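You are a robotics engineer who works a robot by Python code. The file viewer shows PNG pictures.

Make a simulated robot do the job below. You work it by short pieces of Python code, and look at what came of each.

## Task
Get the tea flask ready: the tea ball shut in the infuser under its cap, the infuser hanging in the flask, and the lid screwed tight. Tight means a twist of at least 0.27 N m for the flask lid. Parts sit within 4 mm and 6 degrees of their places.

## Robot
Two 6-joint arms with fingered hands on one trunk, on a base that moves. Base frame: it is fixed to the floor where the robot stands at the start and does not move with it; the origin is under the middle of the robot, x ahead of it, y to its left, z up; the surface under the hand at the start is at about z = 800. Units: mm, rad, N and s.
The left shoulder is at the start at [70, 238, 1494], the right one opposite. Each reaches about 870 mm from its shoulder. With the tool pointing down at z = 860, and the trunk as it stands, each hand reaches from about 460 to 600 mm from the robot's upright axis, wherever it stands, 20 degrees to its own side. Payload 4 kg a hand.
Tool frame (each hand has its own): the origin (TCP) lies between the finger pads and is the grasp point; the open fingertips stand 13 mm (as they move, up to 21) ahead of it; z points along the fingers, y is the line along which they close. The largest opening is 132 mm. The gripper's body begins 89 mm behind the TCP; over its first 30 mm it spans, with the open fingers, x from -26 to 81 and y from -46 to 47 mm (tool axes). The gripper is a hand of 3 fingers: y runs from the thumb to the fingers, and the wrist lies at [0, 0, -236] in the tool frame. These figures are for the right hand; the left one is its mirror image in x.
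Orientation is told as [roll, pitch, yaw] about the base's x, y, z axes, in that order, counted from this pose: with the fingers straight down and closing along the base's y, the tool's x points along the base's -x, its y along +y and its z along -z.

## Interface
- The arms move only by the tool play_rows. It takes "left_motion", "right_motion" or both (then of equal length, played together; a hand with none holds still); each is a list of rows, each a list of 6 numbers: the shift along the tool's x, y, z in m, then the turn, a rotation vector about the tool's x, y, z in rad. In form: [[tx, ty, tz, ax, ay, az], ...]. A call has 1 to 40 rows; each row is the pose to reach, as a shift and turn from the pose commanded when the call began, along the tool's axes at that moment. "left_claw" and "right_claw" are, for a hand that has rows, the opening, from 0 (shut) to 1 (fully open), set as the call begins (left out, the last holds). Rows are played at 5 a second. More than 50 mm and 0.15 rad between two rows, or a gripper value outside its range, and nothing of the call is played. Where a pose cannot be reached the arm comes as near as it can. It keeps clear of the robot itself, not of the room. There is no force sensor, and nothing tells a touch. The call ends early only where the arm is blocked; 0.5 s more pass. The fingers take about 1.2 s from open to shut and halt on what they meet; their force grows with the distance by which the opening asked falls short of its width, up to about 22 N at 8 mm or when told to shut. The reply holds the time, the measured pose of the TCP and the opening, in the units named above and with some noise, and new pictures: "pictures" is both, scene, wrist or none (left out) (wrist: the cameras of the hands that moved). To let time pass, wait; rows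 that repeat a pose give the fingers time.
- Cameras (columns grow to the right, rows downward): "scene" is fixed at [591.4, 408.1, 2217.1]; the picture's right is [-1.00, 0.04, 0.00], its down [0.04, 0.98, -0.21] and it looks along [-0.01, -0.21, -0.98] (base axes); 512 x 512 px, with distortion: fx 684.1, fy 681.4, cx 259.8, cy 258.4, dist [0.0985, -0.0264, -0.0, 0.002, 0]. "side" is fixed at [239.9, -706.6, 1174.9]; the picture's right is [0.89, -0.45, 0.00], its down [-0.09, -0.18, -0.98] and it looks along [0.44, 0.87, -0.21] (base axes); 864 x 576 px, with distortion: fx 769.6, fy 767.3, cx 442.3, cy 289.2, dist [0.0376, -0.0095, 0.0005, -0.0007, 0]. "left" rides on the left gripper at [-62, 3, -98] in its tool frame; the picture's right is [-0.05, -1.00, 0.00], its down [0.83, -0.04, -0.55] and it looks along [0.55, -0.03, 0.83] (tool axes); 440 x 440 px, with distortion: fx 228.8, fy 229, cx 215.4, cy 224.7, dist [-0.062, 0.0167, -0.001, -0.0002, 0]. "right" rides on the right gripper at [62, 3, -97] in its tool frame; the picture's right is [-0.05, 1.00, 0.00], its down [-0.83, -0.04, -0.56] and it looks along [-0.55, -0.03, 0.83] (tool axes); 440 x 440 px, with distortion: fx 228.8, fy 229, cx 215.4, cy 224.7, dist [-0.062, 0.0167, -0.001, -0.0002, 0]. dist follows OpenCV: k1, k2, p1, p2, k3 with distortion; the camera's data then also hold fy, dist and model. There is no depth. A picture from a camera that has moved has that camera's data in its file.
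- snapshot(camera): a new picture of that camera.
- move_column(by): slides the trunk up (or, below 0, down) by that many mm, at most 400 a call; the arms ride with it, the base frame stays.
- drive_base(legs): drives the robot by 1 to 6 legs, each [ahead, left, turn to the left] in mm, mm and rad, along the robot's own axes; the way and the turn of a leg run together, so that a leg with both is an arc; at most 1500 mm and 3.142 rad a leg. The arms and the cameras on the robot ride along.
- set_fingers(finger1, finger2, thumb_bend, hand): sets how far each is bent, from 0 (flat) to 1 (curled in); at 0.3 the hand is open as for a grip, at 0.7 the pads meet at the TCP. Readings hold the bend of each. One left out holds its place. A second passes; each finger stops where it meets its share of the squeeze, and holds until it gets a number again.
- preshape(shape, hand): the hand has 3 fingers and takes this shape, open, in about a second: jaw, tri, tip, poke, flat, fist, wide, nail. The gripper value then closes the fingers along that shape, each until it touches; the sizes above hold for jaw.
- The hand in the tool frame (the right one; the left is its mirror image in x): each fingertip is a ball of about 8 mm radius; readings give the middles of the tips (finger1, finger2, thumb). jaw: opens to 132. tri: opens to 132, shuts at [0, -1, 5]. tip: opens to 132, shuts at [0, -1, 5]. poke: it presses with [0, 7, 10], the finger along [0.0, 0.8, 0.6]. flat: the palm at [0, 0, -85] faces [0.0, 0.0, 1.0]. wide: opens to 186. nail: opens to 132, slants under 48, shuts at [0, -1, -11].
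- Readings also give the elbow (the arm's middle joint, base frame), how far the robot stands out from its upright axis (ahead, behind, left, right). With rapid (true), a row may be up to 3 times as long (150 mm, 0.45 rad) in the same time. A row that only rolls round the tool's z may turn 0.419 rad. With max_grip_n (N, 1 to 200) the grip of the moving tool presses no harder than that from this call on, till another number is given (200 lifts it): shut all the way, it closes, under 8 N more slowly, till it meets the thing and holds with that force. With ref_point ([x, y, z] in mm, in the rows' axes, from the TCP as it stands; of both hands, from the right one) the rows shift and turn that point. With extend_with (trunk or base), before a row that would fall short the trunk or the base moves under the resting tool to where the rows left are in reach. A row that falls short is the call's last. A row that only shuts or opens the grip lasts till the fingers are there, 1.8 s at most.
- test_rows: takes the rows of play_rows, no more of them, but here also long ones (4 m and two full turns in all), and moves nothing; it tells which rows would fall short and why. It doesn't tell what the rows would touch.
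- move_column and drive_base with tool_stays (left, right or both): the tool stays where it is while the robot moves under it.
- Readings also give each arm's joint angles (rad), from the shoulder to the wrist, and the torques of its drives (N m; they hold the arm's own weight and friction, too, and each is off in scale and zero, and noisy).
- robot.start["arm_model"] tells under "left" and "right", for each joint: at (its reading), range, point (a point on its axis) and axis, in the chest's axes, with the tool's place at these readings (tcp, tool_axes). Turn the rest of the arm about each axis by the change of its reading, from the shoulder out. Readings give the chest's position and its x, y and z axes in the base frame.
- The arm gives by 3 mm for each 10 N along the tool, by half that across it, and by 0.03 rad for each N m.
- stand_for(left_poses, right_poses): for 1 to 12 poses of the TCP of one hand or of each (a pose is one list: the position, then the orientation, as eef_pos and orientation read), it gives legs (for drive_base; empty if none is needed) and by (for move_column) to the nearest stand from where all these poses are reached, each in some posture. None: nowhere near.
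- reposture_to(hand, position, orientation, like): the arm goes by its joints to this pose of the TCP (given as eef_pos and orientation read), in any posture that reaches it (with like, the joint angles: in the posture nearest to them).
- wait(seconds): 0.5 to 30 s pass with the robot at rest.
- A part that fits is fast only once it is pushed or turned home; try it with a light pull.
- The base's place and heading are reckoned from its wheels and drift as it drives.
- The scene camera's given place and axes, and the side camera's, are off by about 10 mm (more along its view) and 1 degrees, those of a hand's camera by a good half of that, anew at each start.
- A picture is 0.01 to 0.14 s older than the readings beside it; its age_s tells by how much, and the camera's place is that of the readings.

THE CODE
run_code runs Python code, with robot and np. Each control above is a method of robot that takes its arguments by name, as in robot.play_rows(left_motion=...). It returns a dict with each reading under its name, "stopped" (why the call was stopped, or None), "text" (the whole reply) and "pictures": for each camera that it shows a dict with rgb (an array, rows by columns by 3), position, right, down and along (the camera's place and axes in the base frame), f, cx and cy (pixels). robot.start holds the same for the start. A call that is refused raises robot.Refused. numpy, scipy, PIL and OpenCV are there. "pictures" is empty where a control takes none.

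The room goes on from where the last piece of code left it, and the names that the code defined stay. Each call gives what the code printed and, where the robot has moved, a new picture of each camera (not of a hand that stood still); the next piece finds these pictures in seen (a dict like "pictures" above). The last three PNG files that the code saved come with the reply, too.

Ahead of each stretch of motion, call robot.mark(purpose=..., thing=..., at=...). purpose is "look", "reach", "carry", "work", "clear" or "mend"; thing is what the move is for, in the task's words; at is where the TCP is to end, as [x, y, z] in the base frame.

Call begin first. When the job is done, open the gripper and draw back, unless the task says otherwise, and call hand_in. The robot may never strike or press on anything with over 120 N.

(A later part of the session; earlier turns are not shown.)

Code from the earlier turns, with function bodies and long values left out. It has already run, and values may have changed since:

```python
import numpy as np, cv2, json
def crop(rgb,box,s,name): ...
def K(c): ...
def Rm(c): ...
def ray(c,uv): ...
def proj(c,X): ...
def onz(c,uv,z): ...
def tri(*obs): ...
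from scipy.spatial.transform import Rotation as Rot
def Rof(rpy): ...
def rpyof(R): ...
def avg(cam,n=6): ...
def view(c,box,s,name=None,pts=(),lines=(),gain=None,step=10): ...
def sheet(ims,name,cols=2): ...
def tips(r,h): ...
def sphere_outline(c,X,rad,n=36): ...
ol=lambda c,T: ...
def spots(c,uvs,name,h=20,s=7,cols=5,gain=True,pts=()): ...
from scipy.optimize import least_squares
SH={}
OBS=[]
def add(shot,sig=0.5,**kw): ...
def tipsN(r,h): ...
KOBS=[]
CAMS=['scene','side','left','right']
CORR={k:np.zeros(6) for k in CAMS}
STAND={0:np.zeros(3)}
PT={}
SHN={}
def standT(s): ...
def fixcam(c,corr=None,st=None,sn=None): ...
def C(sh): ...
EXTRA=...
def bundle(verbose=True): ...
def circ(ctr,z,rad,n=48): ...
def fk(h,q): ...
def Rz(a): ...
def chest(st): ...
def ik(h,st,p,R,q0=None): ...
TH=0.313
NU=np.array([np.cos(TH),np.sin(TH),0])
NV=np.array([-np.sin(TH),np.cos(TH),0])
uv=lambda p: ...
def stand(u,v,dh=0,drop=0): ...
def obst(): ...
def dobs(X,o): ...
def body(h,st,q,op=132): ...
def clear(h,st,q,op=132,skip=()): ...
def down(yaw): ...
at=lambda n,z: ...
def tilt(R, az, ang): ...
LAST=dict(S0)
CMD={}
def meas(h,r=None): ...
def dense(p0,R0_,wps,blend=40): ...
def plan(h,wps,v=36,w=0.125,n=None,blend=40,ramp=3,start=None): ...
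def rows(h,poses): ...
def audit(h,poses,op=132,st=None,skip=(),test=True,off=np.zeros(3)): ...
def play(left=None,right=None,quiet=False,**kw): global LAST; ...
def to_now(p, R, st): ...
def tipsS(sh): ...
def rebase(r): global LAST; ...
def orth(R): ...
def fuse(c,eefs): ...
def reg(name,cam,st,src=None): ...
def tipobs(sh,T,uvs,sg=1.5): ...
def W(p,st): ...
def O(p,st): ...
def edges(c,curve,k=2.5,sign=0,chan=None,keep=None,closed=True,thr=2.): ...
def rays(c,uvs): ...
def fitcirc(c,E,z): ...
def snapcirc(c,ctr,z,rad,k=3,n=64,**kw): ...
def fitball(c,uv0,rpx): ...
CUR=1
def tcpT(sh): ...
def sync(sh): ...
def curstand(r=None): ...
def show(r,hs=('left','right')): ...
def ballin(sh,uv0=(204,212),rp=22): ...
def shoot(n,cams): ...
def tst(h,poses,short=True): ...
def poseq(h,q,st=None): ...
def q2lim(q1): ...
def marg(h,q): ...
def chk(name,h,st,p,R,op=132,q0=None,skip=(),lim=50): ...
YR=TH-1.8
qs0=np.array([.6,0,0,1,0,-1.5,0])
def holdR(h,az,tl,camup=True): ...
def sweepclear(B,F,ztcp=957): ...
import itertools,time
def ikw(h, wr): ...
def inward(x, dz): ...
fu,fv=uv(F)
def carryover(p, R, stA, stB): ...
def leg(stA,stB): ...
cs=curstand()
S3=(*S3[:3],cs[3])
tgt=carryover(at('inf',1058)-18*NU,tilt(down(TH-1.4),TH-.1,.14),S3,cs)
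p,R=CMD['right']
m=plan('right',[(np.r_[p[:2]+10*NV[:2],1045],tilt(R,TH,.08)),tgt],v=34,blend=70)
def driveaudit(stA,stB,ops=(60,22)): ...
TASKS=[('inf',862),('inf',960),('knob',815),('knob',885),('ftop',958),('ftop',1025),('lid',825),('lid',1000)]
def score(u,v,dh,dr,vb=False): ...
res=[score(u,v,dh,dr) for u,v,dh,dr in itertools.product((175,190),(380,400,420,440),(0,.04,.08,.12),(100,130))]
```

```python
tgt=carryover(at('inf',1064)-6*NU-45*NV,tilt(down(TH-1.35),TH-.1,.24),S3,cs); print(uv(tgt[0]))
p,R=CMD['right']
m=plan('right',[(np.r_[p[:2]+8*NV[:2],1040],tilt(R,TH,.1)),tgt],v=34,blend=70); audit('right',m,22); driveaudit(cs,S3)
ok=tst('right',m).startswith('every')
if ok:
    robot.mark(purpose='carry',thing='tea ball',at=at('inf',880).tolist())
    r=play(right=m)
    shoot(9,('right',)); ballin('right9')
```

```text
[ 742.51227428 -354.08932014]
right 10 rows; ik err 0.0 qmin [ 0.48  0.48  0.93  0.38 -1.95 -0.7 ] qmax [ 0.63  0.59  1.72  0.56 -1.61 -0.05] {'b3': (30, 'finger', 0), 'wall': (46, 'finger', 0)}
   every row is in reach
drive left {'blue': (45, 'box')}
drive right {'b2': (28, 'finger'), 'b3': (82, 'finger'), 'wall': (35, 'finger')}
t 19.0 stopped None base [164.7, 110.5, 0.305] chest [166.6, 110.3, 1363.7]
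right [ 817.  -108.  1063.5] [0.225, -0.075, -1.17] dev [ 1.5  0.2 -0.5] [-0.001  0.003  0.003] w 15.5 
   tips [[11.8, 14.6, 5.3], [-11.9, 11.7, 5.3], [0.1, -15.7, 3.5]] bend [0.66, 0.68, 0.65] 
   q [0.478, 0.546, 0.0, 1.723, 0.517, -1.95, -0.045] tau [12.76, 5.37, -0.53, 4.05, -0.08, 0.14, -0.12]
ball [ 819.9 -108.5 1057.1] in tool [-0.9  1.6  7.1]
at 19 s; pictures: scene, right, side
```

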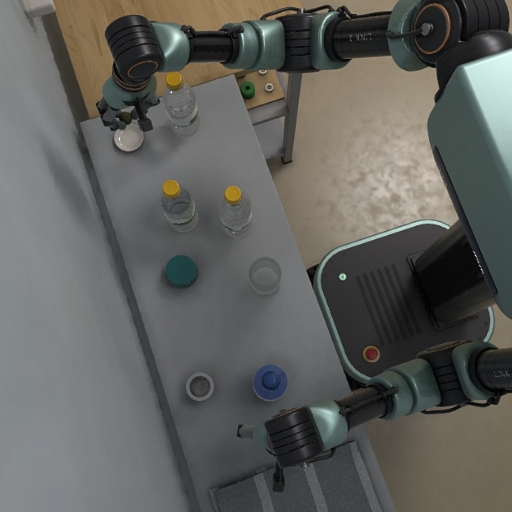

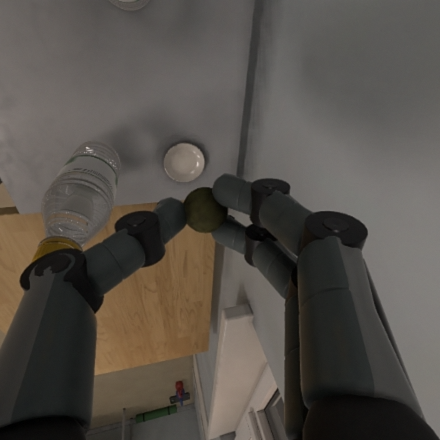

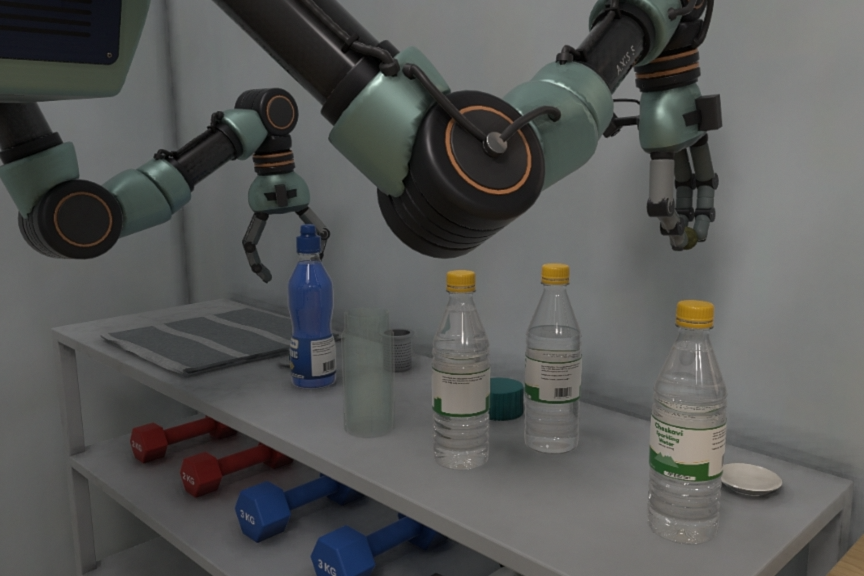

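```python
def drive(stB,**kw):
    global LAST,CUR
    L=leg(curstand(),stB); r=robot.drive_base(legs=[L],**kw); LAST=r
    STAND[CUR+1]=STAND[CUR].copy(); CUR+=1
    for h in('left','right'):
        p,R=meas(h); CMD[h]=(W(p,CUR),standT(STAND[CUR])[0]@R)
    show(r); print(L,uv(np.array(curstand())),curstand()); return r
robot.mark(purpose='carry',thing='tea ball',at=at('inf',880).tolist())
r=drive(S3)
shoot(10,('left','right','scene','side')); ballin('right10')
```

```text
t 21.9 stopped None base [40.2, 457.1, 0.427] chest [41.9, 461.9, 1363.2]
left [397.3 857.3 957.1] [-0.106, -0.055, 1.534] dev [0. 0. 0.] [0. 0. 0.] w 59.2 
   tips [[-12.1, 36.9, 5.1], [12.2, 36.7, 5.2], [0.1, -38.4, 4.5]] bend [0.52, 0.52, 0.52] 
   q [0.216, -0.108, 0.0, 1.885, -0.119, -1.977, 2.634] tau [10.35, -1.39, -0.1, 5.73, 0.05, 0.1, 0.05]
right [ 713.4  324.8 1063.7] [0.225, -0.077, -1.046] dev [0. 0. 0.] [0. 0. 0.] w 15.5 
   tips [[11.8, 14.6, 5.3], [-11.9, 11.7, 5.3], [0.1, -15.7, 3.5]] bend [0.66, 0.68, 0.65] 
   q [0.48, 0.546, 0.0, 1.726, 0.515, -1.951, -0.044] tau [12.33, 5.83, -0.48, 4.48, -0.02, 0.05, -0.06]
[7.5315938344829965, 369.9196816618797, 0.12947930144829434] [183.2164821  428.05749949] (np.float64(42.509737991639895), np.float64(463.6749123630276), np.float64(0.42552069855170566), np.float64(129.79999999999995))
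ball [ 717.   324.8 1057.3] in tool [-1.1  1.7  7.3]
at 22 s; pictures: scene, right, left, side
```

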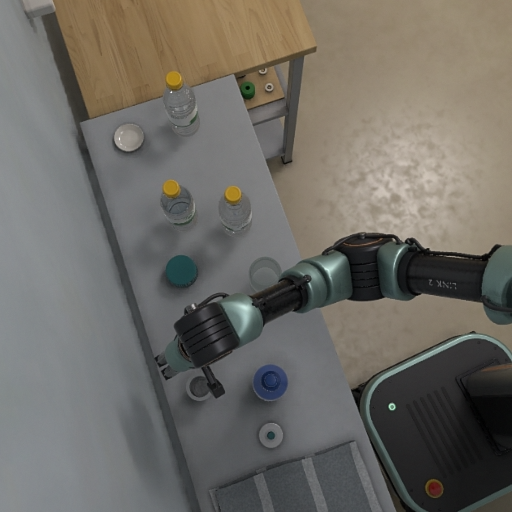

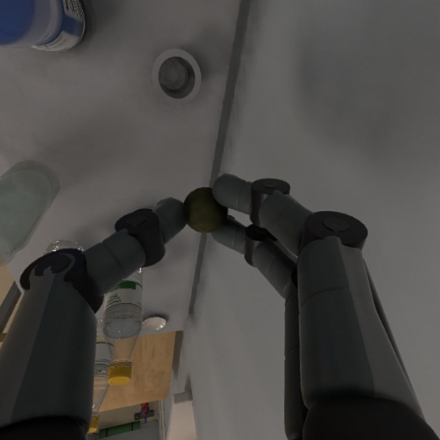

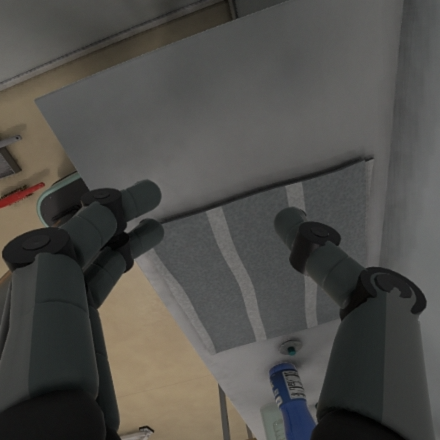

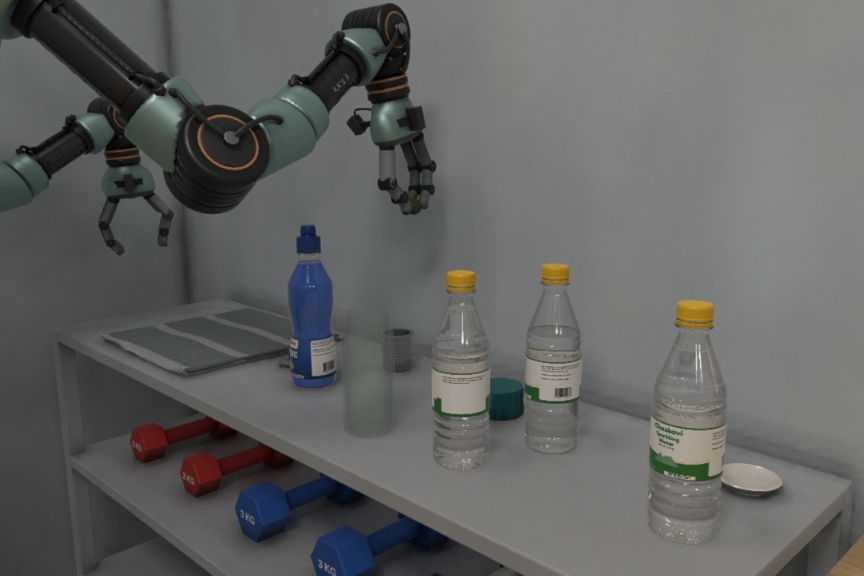

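```python
c=C('right10'); pts=[proj(c,PT[k]) for k in PT]
x0=onz(c,(176.5,75),857.5); print(x0)
xi,sd_,Ei=snapcirc(c,x0,857.5,20,sign=1); xo,sd2,Eo=snapcirc(c,x0,857.5,27.5,sign=-1); print(xi,sd_,len(Ei),xo,sd2,len(Eo))
for sh in('scene0','left2'):
    print(sh,snapcirc(C(sh),PT['inf'],857.5,20,sign=1)[:2],snapcirc(C(sh),PT['inf'],857.5,27.5,sign=-1)[:2])
p,R=tcpT('right10'); Tb=p+R@[-1,1.6,7.2]; T=p+np.array(LAST['right_fingertips'])@R.T
pl,Rl=tcpT('left10'); TL_=pl+np.array(LAST['left_fingertips'])@Rl.T
cl_=C('left10')
sheet([view(c,(141,40,211,110),8,gain=True,lines=[Ei,Eo],pts=pts),view(c,(95,345,165,415),8,gain=True,pts=pts),view(cl_,(255,315,325,385),8,gain=True,pts=[proj(cl_,PT[k]) for k in PT]),
view(C('side10'),(375,160,445,230),8,gain=True,lines=ol(C('side10'),T)+[sphere_outline(C('side10'),Tb,11.85)]),view(C('side10'),(100,195,180,265),7,gain=True,lines=ol(C('side10'),TL_)),view(C('scene10'),(145,335,215,405),8,gain=True,lines=ol(C('scene10'),T))],'a.png',3)
```

```text
[704.04136982 371.29129848 857.5       ]
[705.25012439 368.68243046  20.38954082] 0.08624878342933118 64 [705.28245388 368.77045265  27.2181095 ] 0.1364627239334341 46
scene0 (array([703.9486014, 369.225555 ,  20.3550588]), np.float64(0.16208630089240458)) (array([703.85710896, 369.27003388,  27.20700516]), np.float64(0.20022413099099065))
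left2 (array([704.34588208, 368.33854202,  20.28542651]), np.float64(0.13638197571639088)) (array([704.08605748, 368.63441167,  27.04763208]), np.float64(0.2564560005525707))
at 22 s; pictures: a.png
```

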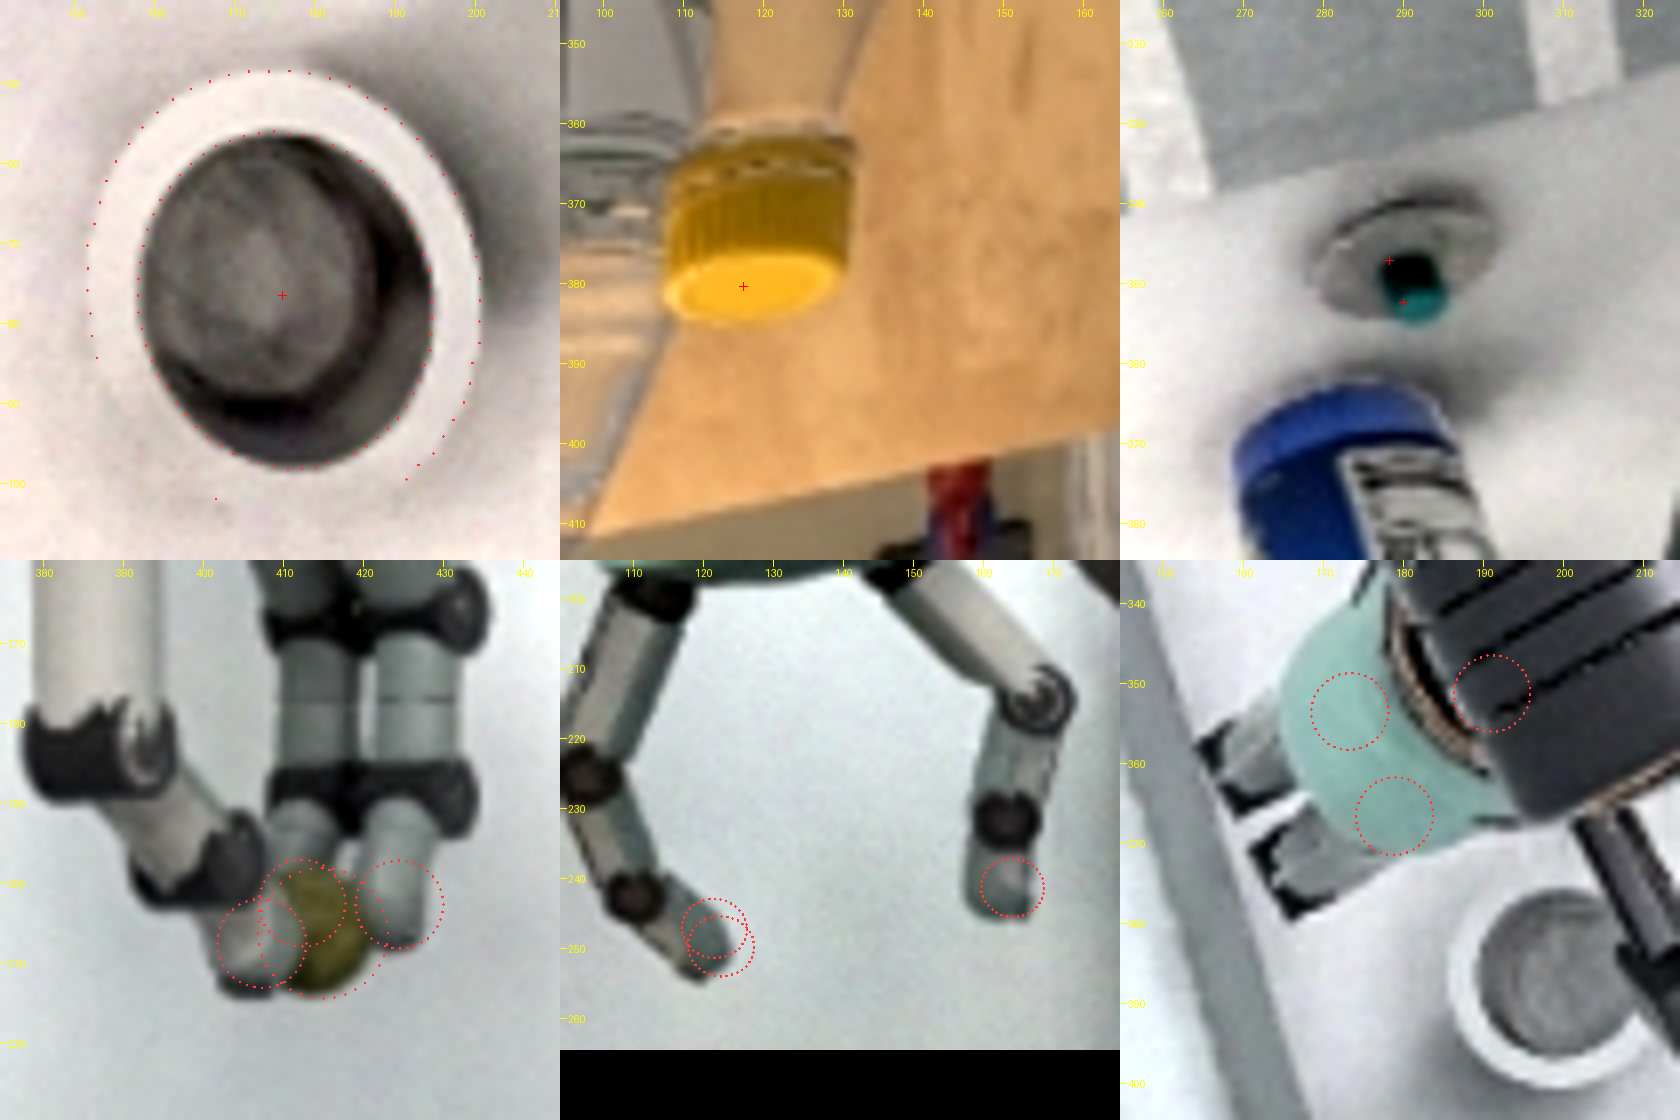

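```python
def addc(sh,name,x,z,sig=.3): add(sh,**{name:(*proj(C(sh),[x[0],x[1],z]),sig)})
OBS[:]=[o for o in OBS if not(o[1]=='inf' and o[0] in('scene0','left2'))]
for sh in('scene0','left2'): addc(sh,'inf',snapcirc(C(sh),PT['inf'],857.5,20.3,sign=1)[0],857.5)
addc('right10','inf',xi,857.5); add('right10',b2=(118.8,380.4,.6)); add('left10',knob=(291.6,352.6,.6),disc=(290.2,347.3,.6))
KOBS.append(('side10',O(Tb,CUR),CUR,np.array([413.8,205.8]),.7)); KOBS.append(('side10',O(TL_[2],CUR),CUR,np.array([162.2,241.2]),.8))
u4,_,_=fitball(C('right4'),(205,208),22)
bundle(False); print(STAND,{k:PT[k].round(1) for k in('inf','disc','knob','ftop','lid')},CORR['right'].round(1)); sync('right10'); sync('left10')
BALL=np.array([-1.1,1.7,7.3]); Rd=down(TH-1.5); pd=at('inf',868.5)-Rd@BALL
m=plan('right',[(pd+[0,0,85],Rd),(pd,Rd)],v=30,blend=50,ramp=4); audit('right',m,22)
robot.mark(purpose='carry',thing='tea ball',at=pd.tolist())
if tst('right',m).startswith('every'):
    r=play(right=m); shoot(11,('right','side','scene')); ballin('right11')
```

```text
{0: array([0., 0., 0.]), 1: array([ 2.30370504,  3.08704143, -1.8731909 ]), 2: array([0.93878013, 2.85780316, 0.82131688])} {'inf': array([703.7, 368.9, 857.8]), 'disc': array([567. , 465.4, 807. ]), 'knob': array([566.8, 465.2, 818. ]), 'ftop': array([572.2, 161. , 950.4]), 'lid': array([745.3, 131.2, 836.8])} [-3.9 10.6  9.1  6.1  2.1  1.6]
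sync right [ 711.6  324.5 1064. ] [ 0.225 -0.077 -1.046] moved [-1.8 -0.3  0.3]
sync left [394.  856.6 956.6] [-0.106 -0.055  1.535] moved [-3.3 -0.7 -0.5]
right 11 rows; ik err 0.0 qmin [ 0.49  0.26  1.15  0.23 -1.96 -0.06] qmax [ 0.53  0.52  1.7   0.48 -1.68 -0.03] {'blue': (43, 'finger', 7), 'wall': (19, 'finger', 6)}
   every row is in reach
t 24.5 stopped None base [40.2, 457.1, 0.427] chest [42.6, 461.9, 1363.6]
right [703.  367.5 875. ] [0.0, -0.001, -1.186] dev [ 1.3 -1.7 -0.8] [-0.001 -0.     0.002] w 14.3 
   tips [[12.4, 13.8, 4.9], [-11.9, 11.7, 5.3], [0.1, -15.7, 3.5]] bend [0.67, 0.68, 0.65] 
   q [0.506, 0.264, 0.0, 1.161, 0.232, -1.676, -0.061] tau [13.65, 3.45, -0.49, 5.21, 0.0, 0.0, -0.06]
ball [705.2 367.7 867.9] in tool [-0.8  1.5  7.1]
at 24 s; pictures: scene, right, side
```

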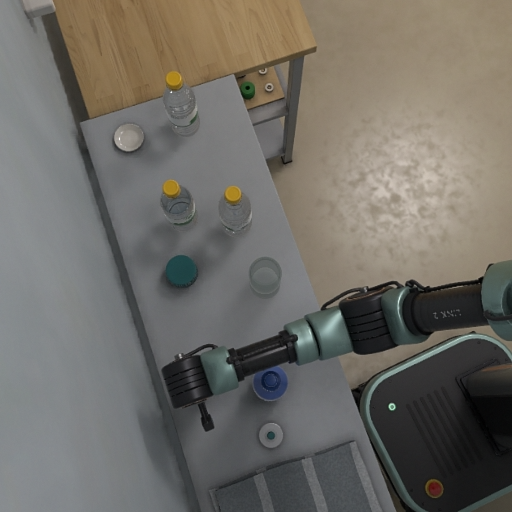

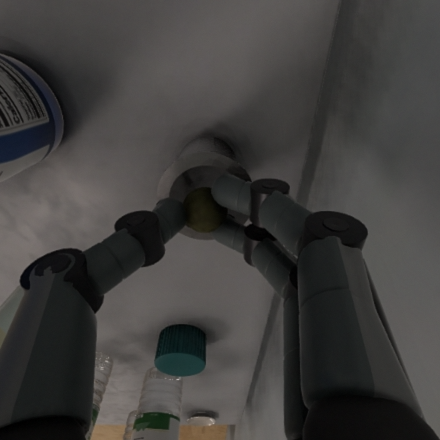

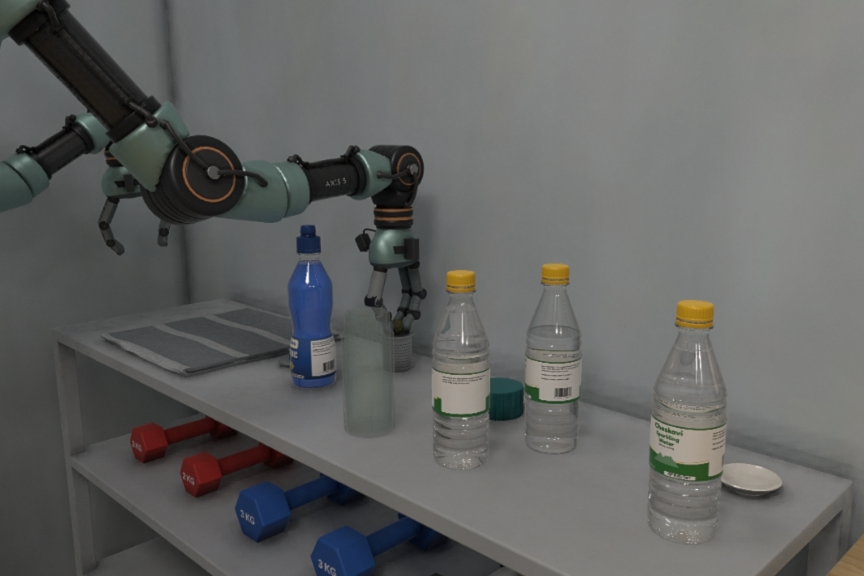

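```python
c=C('right11'); I=PT['inf']; L=[proj(c,circ(I,I[2],20.35)),proj(c,circ(I,I[2],27.2))]
s=C('side11')
sheet([view(c,(140,125,280,255),6,gain=(15,100),lines=L),view(s,(365,295,435,380),9,gain=True,lines=[proj(s,circ(I,I[2],27.2))]),view(c,(140,310,225,390),8,gain=True,lines=[proj(c,circ(PT['lid'],PT['lid'][2],31))])],'a.png')
```

```text
at 24 s; pictures: a.png
```

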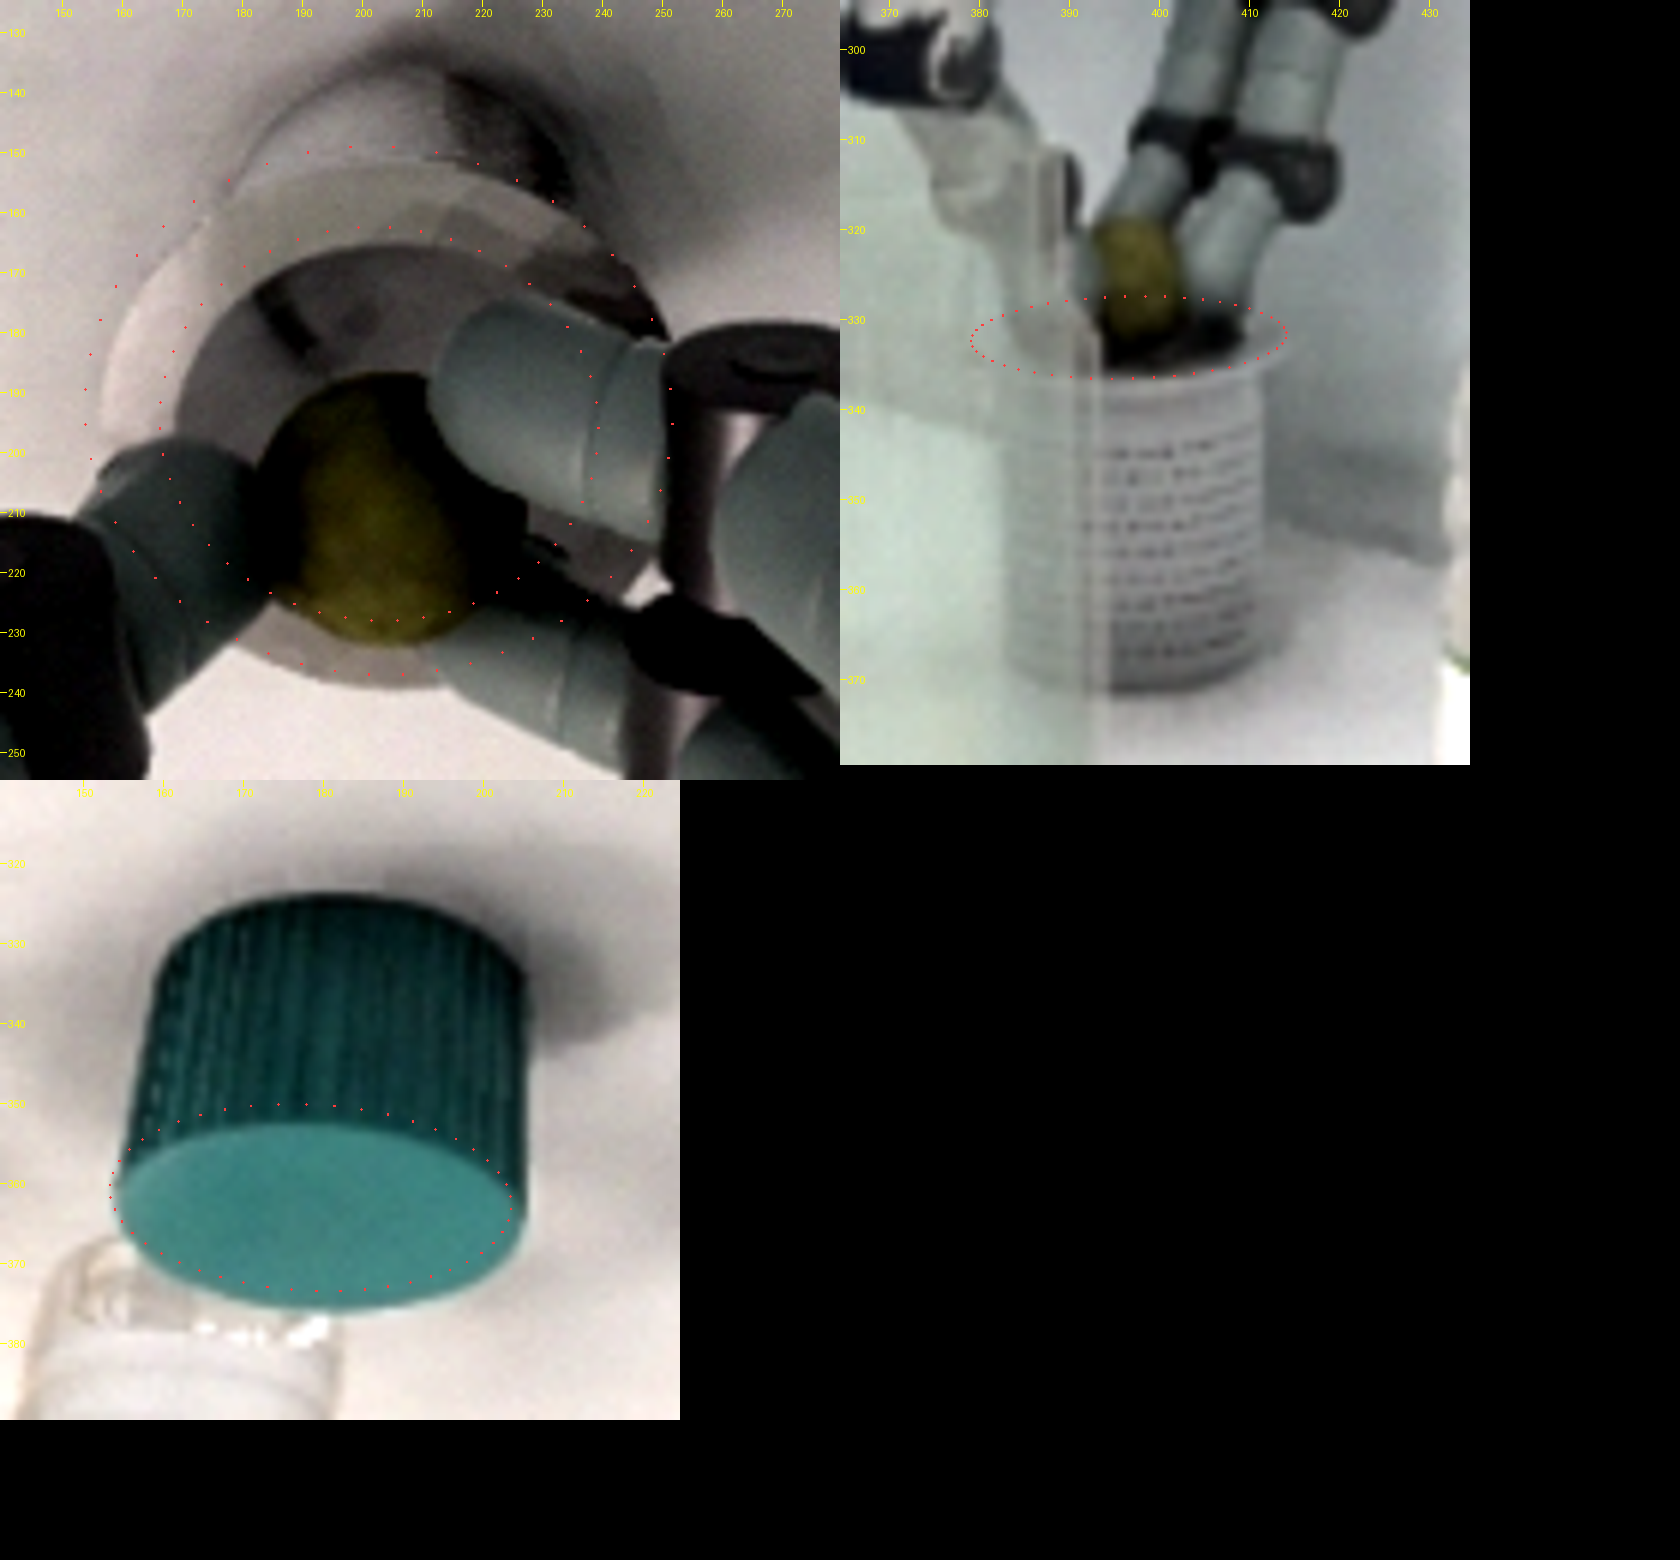

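```python
x,sd_,E=snapcirc(c,I,I[2],20.35,k=4,sign=1,keep=lambda p:p[1]<196 and (p[0]<212 or p[1]<171)); print(x,sd_,len(E))
x2,sd2,E2=snapcirc(c,I,I[2],27.2,k=4,keep=lambda p:(p[1]<198 and p[0]<172) or (p[1]>231 and p[0]<212) or (p[0]>237 and p[1]<179)); print(x2,sd2,len(E2))
addc('right11','inf',(x+x2)/2,I[2],.6); xl,sdl,El=snapcirc(c,PT['lid'],PT['lid'][2],31,k=4,chan=[0,.5,.5]); print(xl,sdl); add('right11',lid=(*(proj(c,PT['lid'])+[1.4,2.5]),.5))
bundle(False); print(STAND[2],PT['inf'],PT['lid'],CORR['right'].round(1)); 
p,R=CMD['right']; Rc=down(TH-1.85); pc=at('knob',868)
m=plan('right',[(p+[0,0,45],R),(772*NU+240*NV+[0,0,920],down(TH-1.7)),(692*NU+280*NV+[0,0,905],Rc),(pc,Rc)],v=32,blend=[25,70,30]); audit('right',m,34)
```

```text
[705.82238061 367.60276368  20.8750799 ] 0.07581051563306317 19
[705.71487303 367.81147917  27.47780115] 0.058131060541208146 19
[747.9477347  125.14986214  31.93707302] 0.5022245654340445
[-0.23169884  3.4898915  -0.3993996 ] [703.82527513 369.02165666 858.24114771] [745.38771763 131.30854596 838.00176735] [-4.4 12.6  9.7  5.7  1.9  2. ]
right 12 rows; ik err 0.0 qmin [ 0.21 -0.08  1.17 -0.08 -1.91 -0.06] qmax [ 0.52  0.27  1.63  0.24 -1.7   0.39] {'blue': (19, 'box', 11), 'wall': (17, 'finger', 0)}
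   every row is in reach
at 24 s; pictures: scene, side
```

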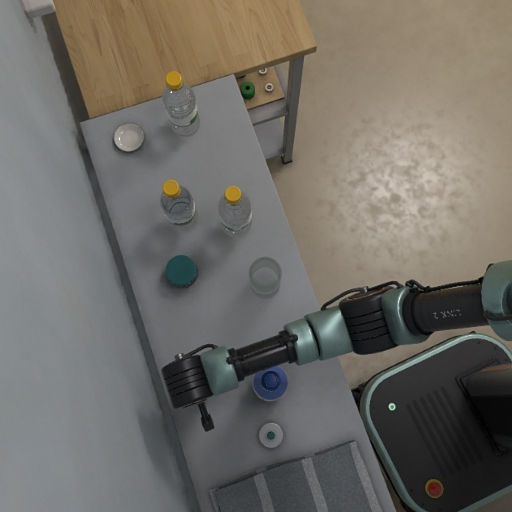

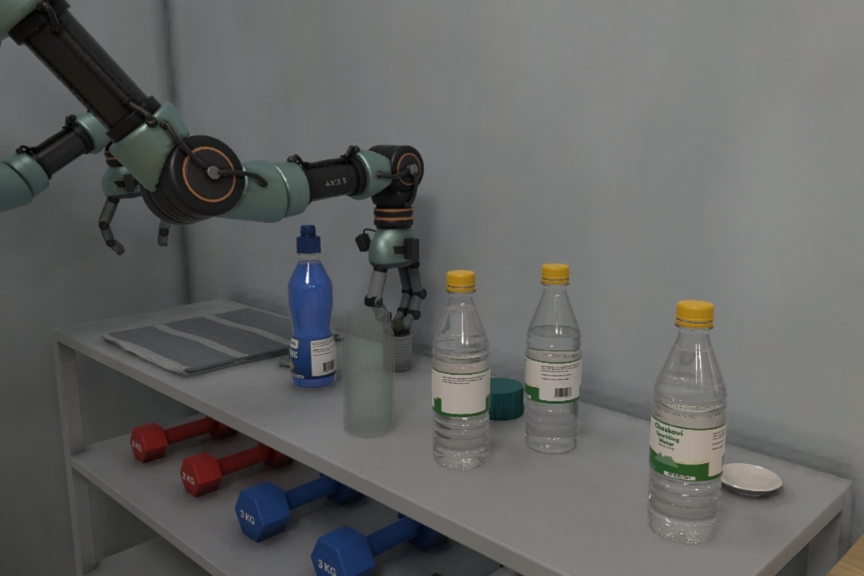

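```python
robot.mark(purpose='clear',thing='tea ball',at=CMD['right'][0].tolist())
r=play(right=[CMD['right']],right_claw=0.24); shoot(12,('right',))
robot.mark(purpose='reach',thing='infuser cap',at=at('knob',821).tolist())
r=play(right=m); shoot(13,('right','side','scene'))
c=C('right13')
sheet([view(C('right12'),(140,125,280,255),5,gain=True),view(C('scene13'),(170,355,235,420),10,gain=True),view(c,(150,110,270,230),6,gain=True,pts=[proj(c,PT['knob']),proj(c,PT['disc'])])],'a.png')
```

```text
t 25.6 stopped None base [40.2, 457.1, 0.427] chest [42.6, 462.0, 1363.6]
right [702.4 368.2 874.6] [0.001, -0.001, -1.186] dev [ 0.7 -1.  -1.2] [-0.001 -0.001  0.001] w 32.8 
   tips [[11.4, 23.1, 5.4], [-11.6, 23.8, 5.4], [0.2, -24.8, 2.9]] bend [0.61, 0.61, 0.6] 
   q [0.506, 0.264, 0.0, 1.159, 0.23, -1.674, -0.061] tau [13.8, 3.34, -0.49, 5.45, 0.06, -0.1, -0.08]
t 28.5 stopped None base [40.2, 457.1, 0.427] chest [41.9, 460.6, 1362.9]
right [565.2 464.1 867.9] [-0.004, -0.001, -1.535] dev [-1.6 -1.2 -0.1] [-0.001  0.004  0.002] w 33.3 
   tips [[11.4, 23.1, 5.4], [-11.9, 23.7, 5.3], [0.2, -25.1, 3.4]] bend [0.61, 0.61, 0.6] 
   q [0.208, -0.054, 0.0, 1.613, -0.052, -1.822, 0.391] tau [10.1, -0.99, -0.54, 5.94, 0.02, 0.0, -0.1]
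at 28 s; pictures: scene, right, side, a.png
```

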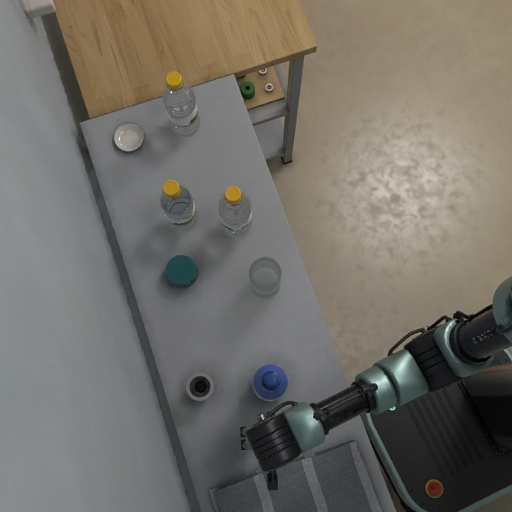

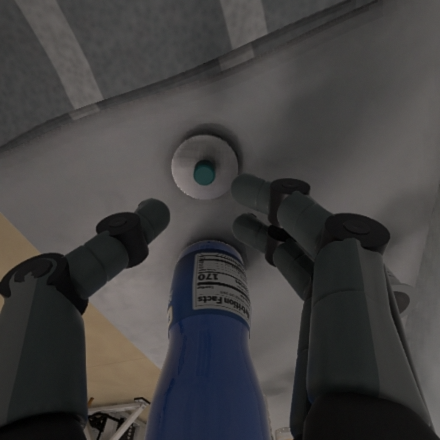

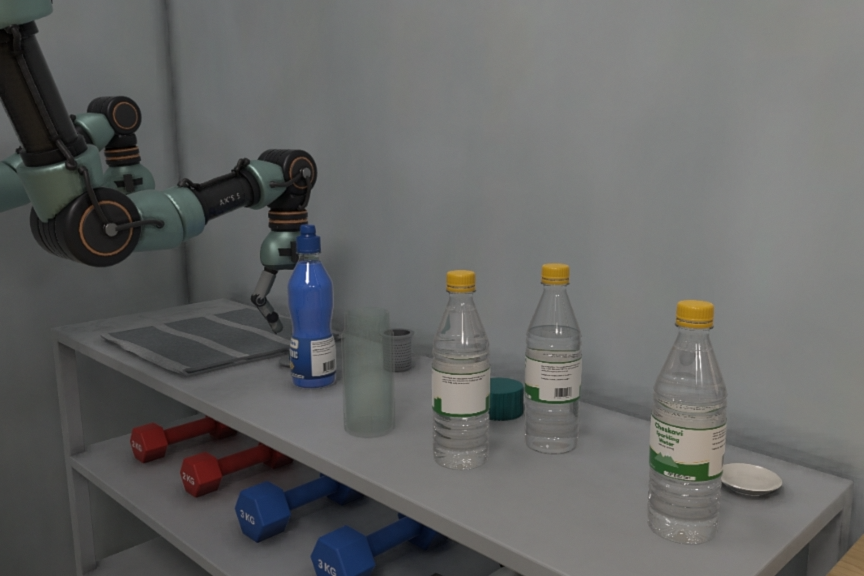

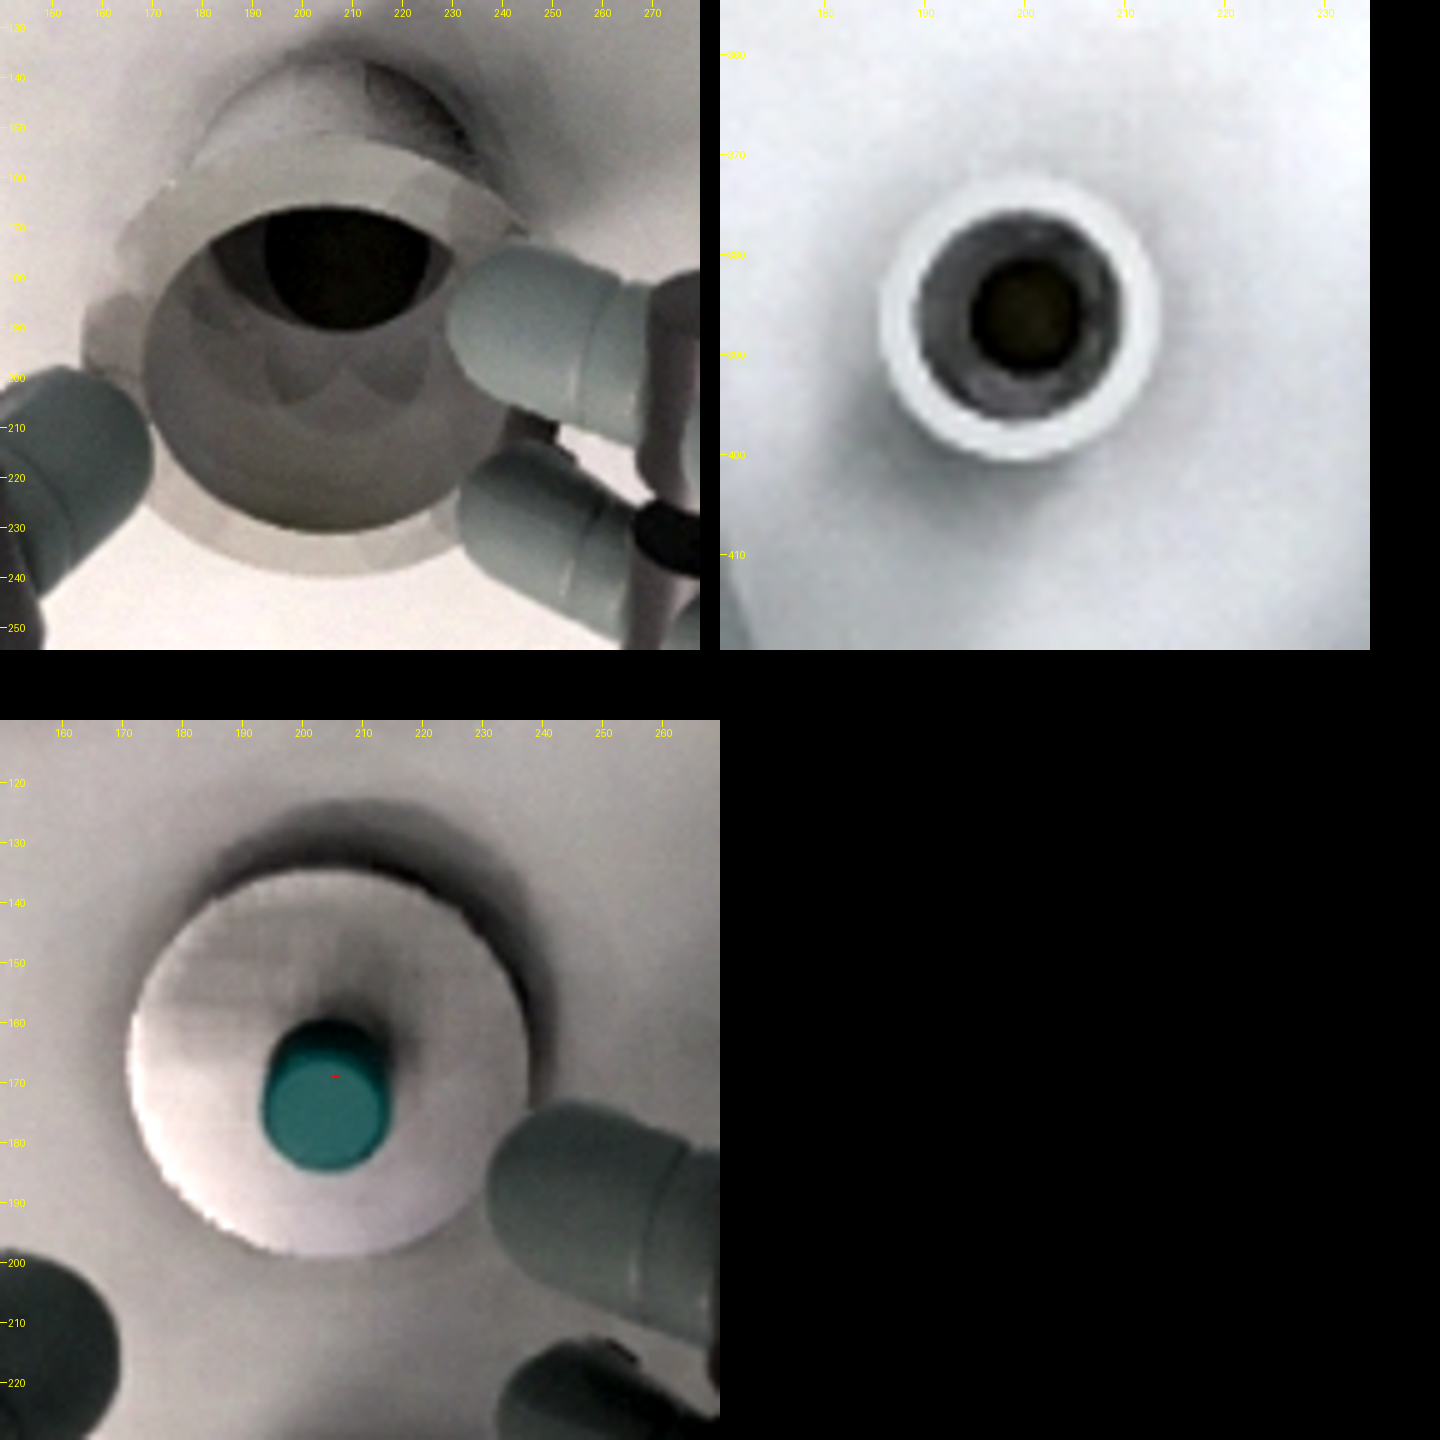

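```python
RAD={'inf':20.35,'disc':23.8}
ROBS=[] # (shot, point, measured radius at plane z0, z0, sigma)
def addcirc(sh,name,rad=None,k=3,sig=.25,z=None,rs=.15,**kw):
    c=C(sh); z=PT[name][2] if z is None else z; x,sd_,E=snapcirc(c,PT[name],z,RAD[name] if rad is None else rad,k=k,**kw)
    OBS[:]=[o for o in OBS if not(o[1]==name and o[0]==sh)]; addc(sh,name,x,z,sig)
    D=np.linalg.norm(np.r_[x[:2],z]-c['position']); ROBS[:]=[o for o in ROBS if o[:2]!=(sh,name)]; ROBS.append((sh,name,x[2]/D,rs/c['f']))
    print(sh,name,x.round(2),round(sd_,2),len(E)); return E
def bundle(verbose=False):
    names=sorted({o[1] for o in OBS}); rn=sorted({o[1] for o in ROBS})
    for n in names:
        if n not in PT: PT[n]=tri(*[(C(o[0]),o[2]) for o in OBS if o[1]==n])[0]
    used=[s for s in SH if any(o[0]==s for o in OBS)]
    sts=[s for s in STAND if s!=0]; hs=[s for s in used if SH[s][0]['name'] in('left','right')]
    x0=np.concatenate([CORR[k] for k in CAMS]+[STAND[s] for s in sts]+[SHN.get(s,np.zeros(6)) for s in hs]+[PT[n] for n in names]+[[RAD[n] for n in rn]])
    grp={s:[o for o in OBS if o[0]==s] for s in used}; need=set(used)|{k[0] for k in KOBS}
    def unpack(x):
        co={k:x[6*i:6*i+6] for i,k in enumerate(CAMS)};j=24; st={0:np.zeros(3)}; sn={}
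        for s in sts: st[s]=x[j:j+3];j+=3
        for s in hs: sn[s]=x[j:j+6];j+=6
        P={n:x[j+3*i:j+3*i+3] for i,n in enumerate(names)}; j+=3*len(names); return co,st,sn,P,dict(zip(rn,x[j:]))
    def f(x,rep=False):
        co,st,sn,P,ra=unpack(x); cs={s:fixcam(SH[s][0],co[SH[s][0]['name']],st[SH[s][1]],sn.get(s)) for s in need}; out=[]
        for s,ob in grp.items():
            e=np.atleast_2d(proj(cs[s],[P[o[1]] for o in ob]))-np.array([o[2] for o in ob]); out.append((e/np.array([[o[3]] for o in ob])).ravel())
            if rep: print(s,{o[1]:ee.round(1).tolist() for o,ee in zip(ob,e) if np.abs(ee).max()>.45},sn[s].round(1) if s in sn else '')
        for s,n,a,sg in ROBS: out.append([(ra[n]/np.linalg.norm(P[n]-cs[s]['position'])-a)/sg])
        hc={}
        for s,X,k,uv_,sg in KOBS:
            c=SH[s][0]
            if c['name'] in('left','right'):
                if s not in hc: hc[s]=fixcam(c,co[c['name']])
                e=proj(hc[s],X)-uv_
            else: Rz_,t=standT(st[k]); e=proj(cs[s],Rz_@X+t)-uv_
            out.append(e/sg)
        for k in CAMS: out.append(co[k]/(np.array([12,12,12,7,7,14.]) if k in('scene','side') else np.array([7,7,7,4,4,5.])))
        for s in sts: out.append((st[s]-st[s-1])/np.array([6,6,8.]))
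        for s in hs: out.append(sn[s]/np.array([1.2,1.2,1.2,.6,.6,.6]))
        for e in EXTRA: out.append(np.array(e(P)))
        return np.concatenate(out)
    res=least_squares(f,x0,loss='soft_l1',f_scale=2,ftol=1e-5,xtol=1e-6)
    co,st,sn,P,ra=unpack(res.x); CORR.update(co);STAND.update(st);SHN.update(sn);PT.update(P);RAD.update(ra)
    if verbose:
        f(res.x,True); sg=np.sqrt(np.diag(np.linalg.inv(res.jac.T@res.jac))); cs_,_,_,Ps,_=unpack(sg)
        print('cost',res.cost,len(res.fun)-len(x0),RAD)
        for k in CAMS: print(k,CORR[k].round(1),cs_[k].round(1))
        for s in sts: print('stand',s,STAND[s].round(1))
        for n in names:
            if n in('inf','disc','knob','lid','ftop','cbr'): print(n,PT[n].round(1),Ps[n].round(1))
for sh in('scene0','left2','right10'): addcirc(sh,'inf',sign=1)
addcirc('right12','inf',sign=1,keep=lambda p:p[0]<228 and not(p[0]<171 and 200<p[1]<225))
for sh in('scene0','left0','left2','left3'): addcirc(sh,'disc',sign=-1)
addcirc('right13','disc',sign=-1,keep=lambda p:not(p[0]>232 and p[1]>170))
add('right13',knob=(204,174.8,.4))
t0=time.time(); bundle(True); print(time.time()-t0)
c=C('right13'); print(fitcirc(c,np.array([(193.2,174.5),(214.8,174.5),(204,185.2),(196.4,182.3),(211.6,182.3)]),PT['knob'][2]))
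```

```text
scene0 inf [703.95 369.21  20.33] 0.17 64
left2 inf [703.98 368.84  20.22] 0.14 64
right10 inf [703.68 369.04  20.33] 0.09 64
right12 inf [704.62 368.52  20.51] 0.07 42
scene0 disc [566.51 465.52  23.81] 0.23 64
left0 disc [566.36 465.32  23.95] 0.21 64
left2 disc [567.07 464.96  23.79] 0.16 64
left3 disc [567.   465.48  23.91] 0.14 64
right13 disc [566.15 465.36  23.96] 0.23 59
scene0 {'b3': [-0.5, -0.1], 'ftop': [-0.1, -0.5]} 
side0 {'lid': [-0.2, -0.7], 'ftop': [-0.8, 0.1], 'towel': [-0.4, -1.1]} 
left0 {'towel': [0.7, -0.5], 'blue': [0.0, 0.6]} [ 0.1 -0.1 -0.  -0.4  0.1  0.1]
right0 {'b1': [-0.1, 0.6], 'cbr': [-0.3, -0.6]} [ 0.   0.1 -0.1  0.2  0.1 -0.1]
left1 {'lid': [-0.0, 0.5], 'ftop': [0.3, -1.0]} [-0.3 -0.  -0.1  0.1 -0.1 -0. ]
left2 {'lid': [0.7, 0.3], 'b1': [0.7, 0.2], 'towel': [-0.6, -0.4]} [0.2 0.4 0.7 0.1 0.6 0.1]
right2 {} [-0.2 -0.1  0.1  0.1 -0.3  0.2]
left3 {} [-0.1 -0.1  0.   0.2 -0.1 -0. ]
right3 {} [-0.1 -0.1  0.   0.1 -0.1  0. ]
left10 {} [ 0.1  0.2 -0.3 -0.1 -0.  -0.1]
right10 {} [-0.3 -0.7 -0.   0.6 -0.1  0.2]
right11 {} [ 0.5  0.3 -0.3 -0.6  0.2 -0.4]
right12 {} [ 0.2  0.2 -0.1 -0.5  0.2 -0.4]
right13 {} [-0.1 -0.2  0.1  0.3 -0.1  0. ]
cost 31.8230757539119 151 {'inf': np.float64(20.354978416728166), 'disc': np.float64(23.882607779281948)}
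scene [ -0.5  -3.8 -18.8   4.5  -0.9  -6. ] [2.1 2.5 1.5 3.1 2.8 1.5]
side [-2.5  5.3  5.4 -6.8  0.7 12.2] [1.9 2.  1.7 1.8 1.8 1.8]
left [ 2.  -7.  -9.   0.  -1.1 -1.6] [1.8 1.8 1.8 0.5 0.5 0.6]
right [-4.6 12.9 10.   5.7  1.8  2.1] [2.2 3.2 2.3 0.6 0.5 0.6]
stand 1 [ 2.   3.3 -1.4]
stand 2 [-0.4  3.6 -0.6]
cbr [ 970.7 -213.2  800.8] [1.9 1.5 1.4]
disc [566.6 465.5 807. ] [0.7 0.7 1.1]
ftop [572.3 161.1 950.5] [0.8 1.  1. ]
inf [703.9 369.2 858.4] [0.7 0.7 0.8]
knob [566.6 465.4 817.6] [0.7 0.7 1.2]
lid [745.4 131.5 838. ] [0.9 1.  0.9]
6.131739616394043
(array([566.6235947 , 465.16992593,   7.3135669 ]), np.float64(0.04538080392175212))
at 28 s; pictures: none, as the robot has not moved
```

```python
sync('right13'); Rc=down(rpyof(CMD['right'][1])[2]); pc=PT['disc']-Rc@[0,2.0,14.0]
m=plan('right',[(pc+[0,0,22],Rc),(pc,Rc)],v=13,blend=15,ramp=3); audit('right',m,20)
robot.mark(purpose='reach',thing='infuser cap',at=pc.tolist())
r=play(right=m,right_claw=0.145); shoot(14,('right','side'))
def toolcam(sh):
    c=dict(C(sh)); p,R=tcpT(sh); Rc_=R.T@Rm(c); c.update(position=R.T@(c['position']-p),right=Rc_[:,0],down=Rc_[:,1],along=Rc_[:,2]); return c
def fit3(c,x0,rad,k=3,n=96,free_tilt=False,**kw):
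    """centre (and tilt) of a circle of known radius, in c's frame"""
    x=np.r_[np.array(x0,float),0,0][:5]
    def curve(x): return (circ([0,0],0,rad,n)@Rot.from_rotvec([x[3],x[4],0]).as_matrix().T)+x[:3]
    for kk in(k,1.5):
        E=edges(c,proj(c,curve(x)),kk,**kw); d=rays(c,E)
        def f(y):
            y=y if free_tilt else np.r_[y,x[3:]]; nn=Rot.from_rotvec([y[3],y[4],0]).apply([0,0,1]); t=((y[:3]-c['position'])@nn)/(d@nn)
            return np.linalg.norm(c['position']+d*t[:,None]-y[:3],axis=1)-rad
        s=least_squares(f,x if free_tilt else x[:3],loss='soft_l1',f_scale=.15); x=s.x if free_tilt else np.r_[s.x,x[3:]]
    return x,np.std(s.fun),E
c=toolcam('right14')
view(c,(135,135,275,265),7,'a.png',gain=True,lines=[proj(c,circ([0,2],14,23.9)),proj(c,circ([0,2],3.4,7.3))])
```

```text
sync right [566.7 463.9 867.9] [-0.005 -0.    -1.536] moved [-0.2 -1.4 -0.1]
right 7 rows; ik err 0.0 qmin [ 0.19 -0.06  1.48 -0.06 -1.82  0.39] qmax [ 0.21 -0.06  1.6  -0.06 -1.68  0.4 ] {'blue': (13, 'box', 2)}
   every row is in reach
t 30.4 stopped None base [40.2, 457.1, 0.427] chest [41.6, 460.5, 1363.0]
right [564.9 465.8 821.3] [0.004, -0.002, -1.534] dev [0.4 0.4 0.3] [-0.002 -0.004  0.002] w 19.4 
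   tips [[11.6, 17.0, 4.9], [-11.7, 16.9, 4.3], [-0.6, -18.8, 4.1]] bend [0.64, 0.64, 0.64] 
   q [0.188, -0.059, 0.0, 1.489, -0.061, -1.674, 0.396] tau [9.2, -1.95, -0.49, 5.61, 0.12, 0.0, -0.07]
at 30 s; pictures: scene, right, side, a.png
```

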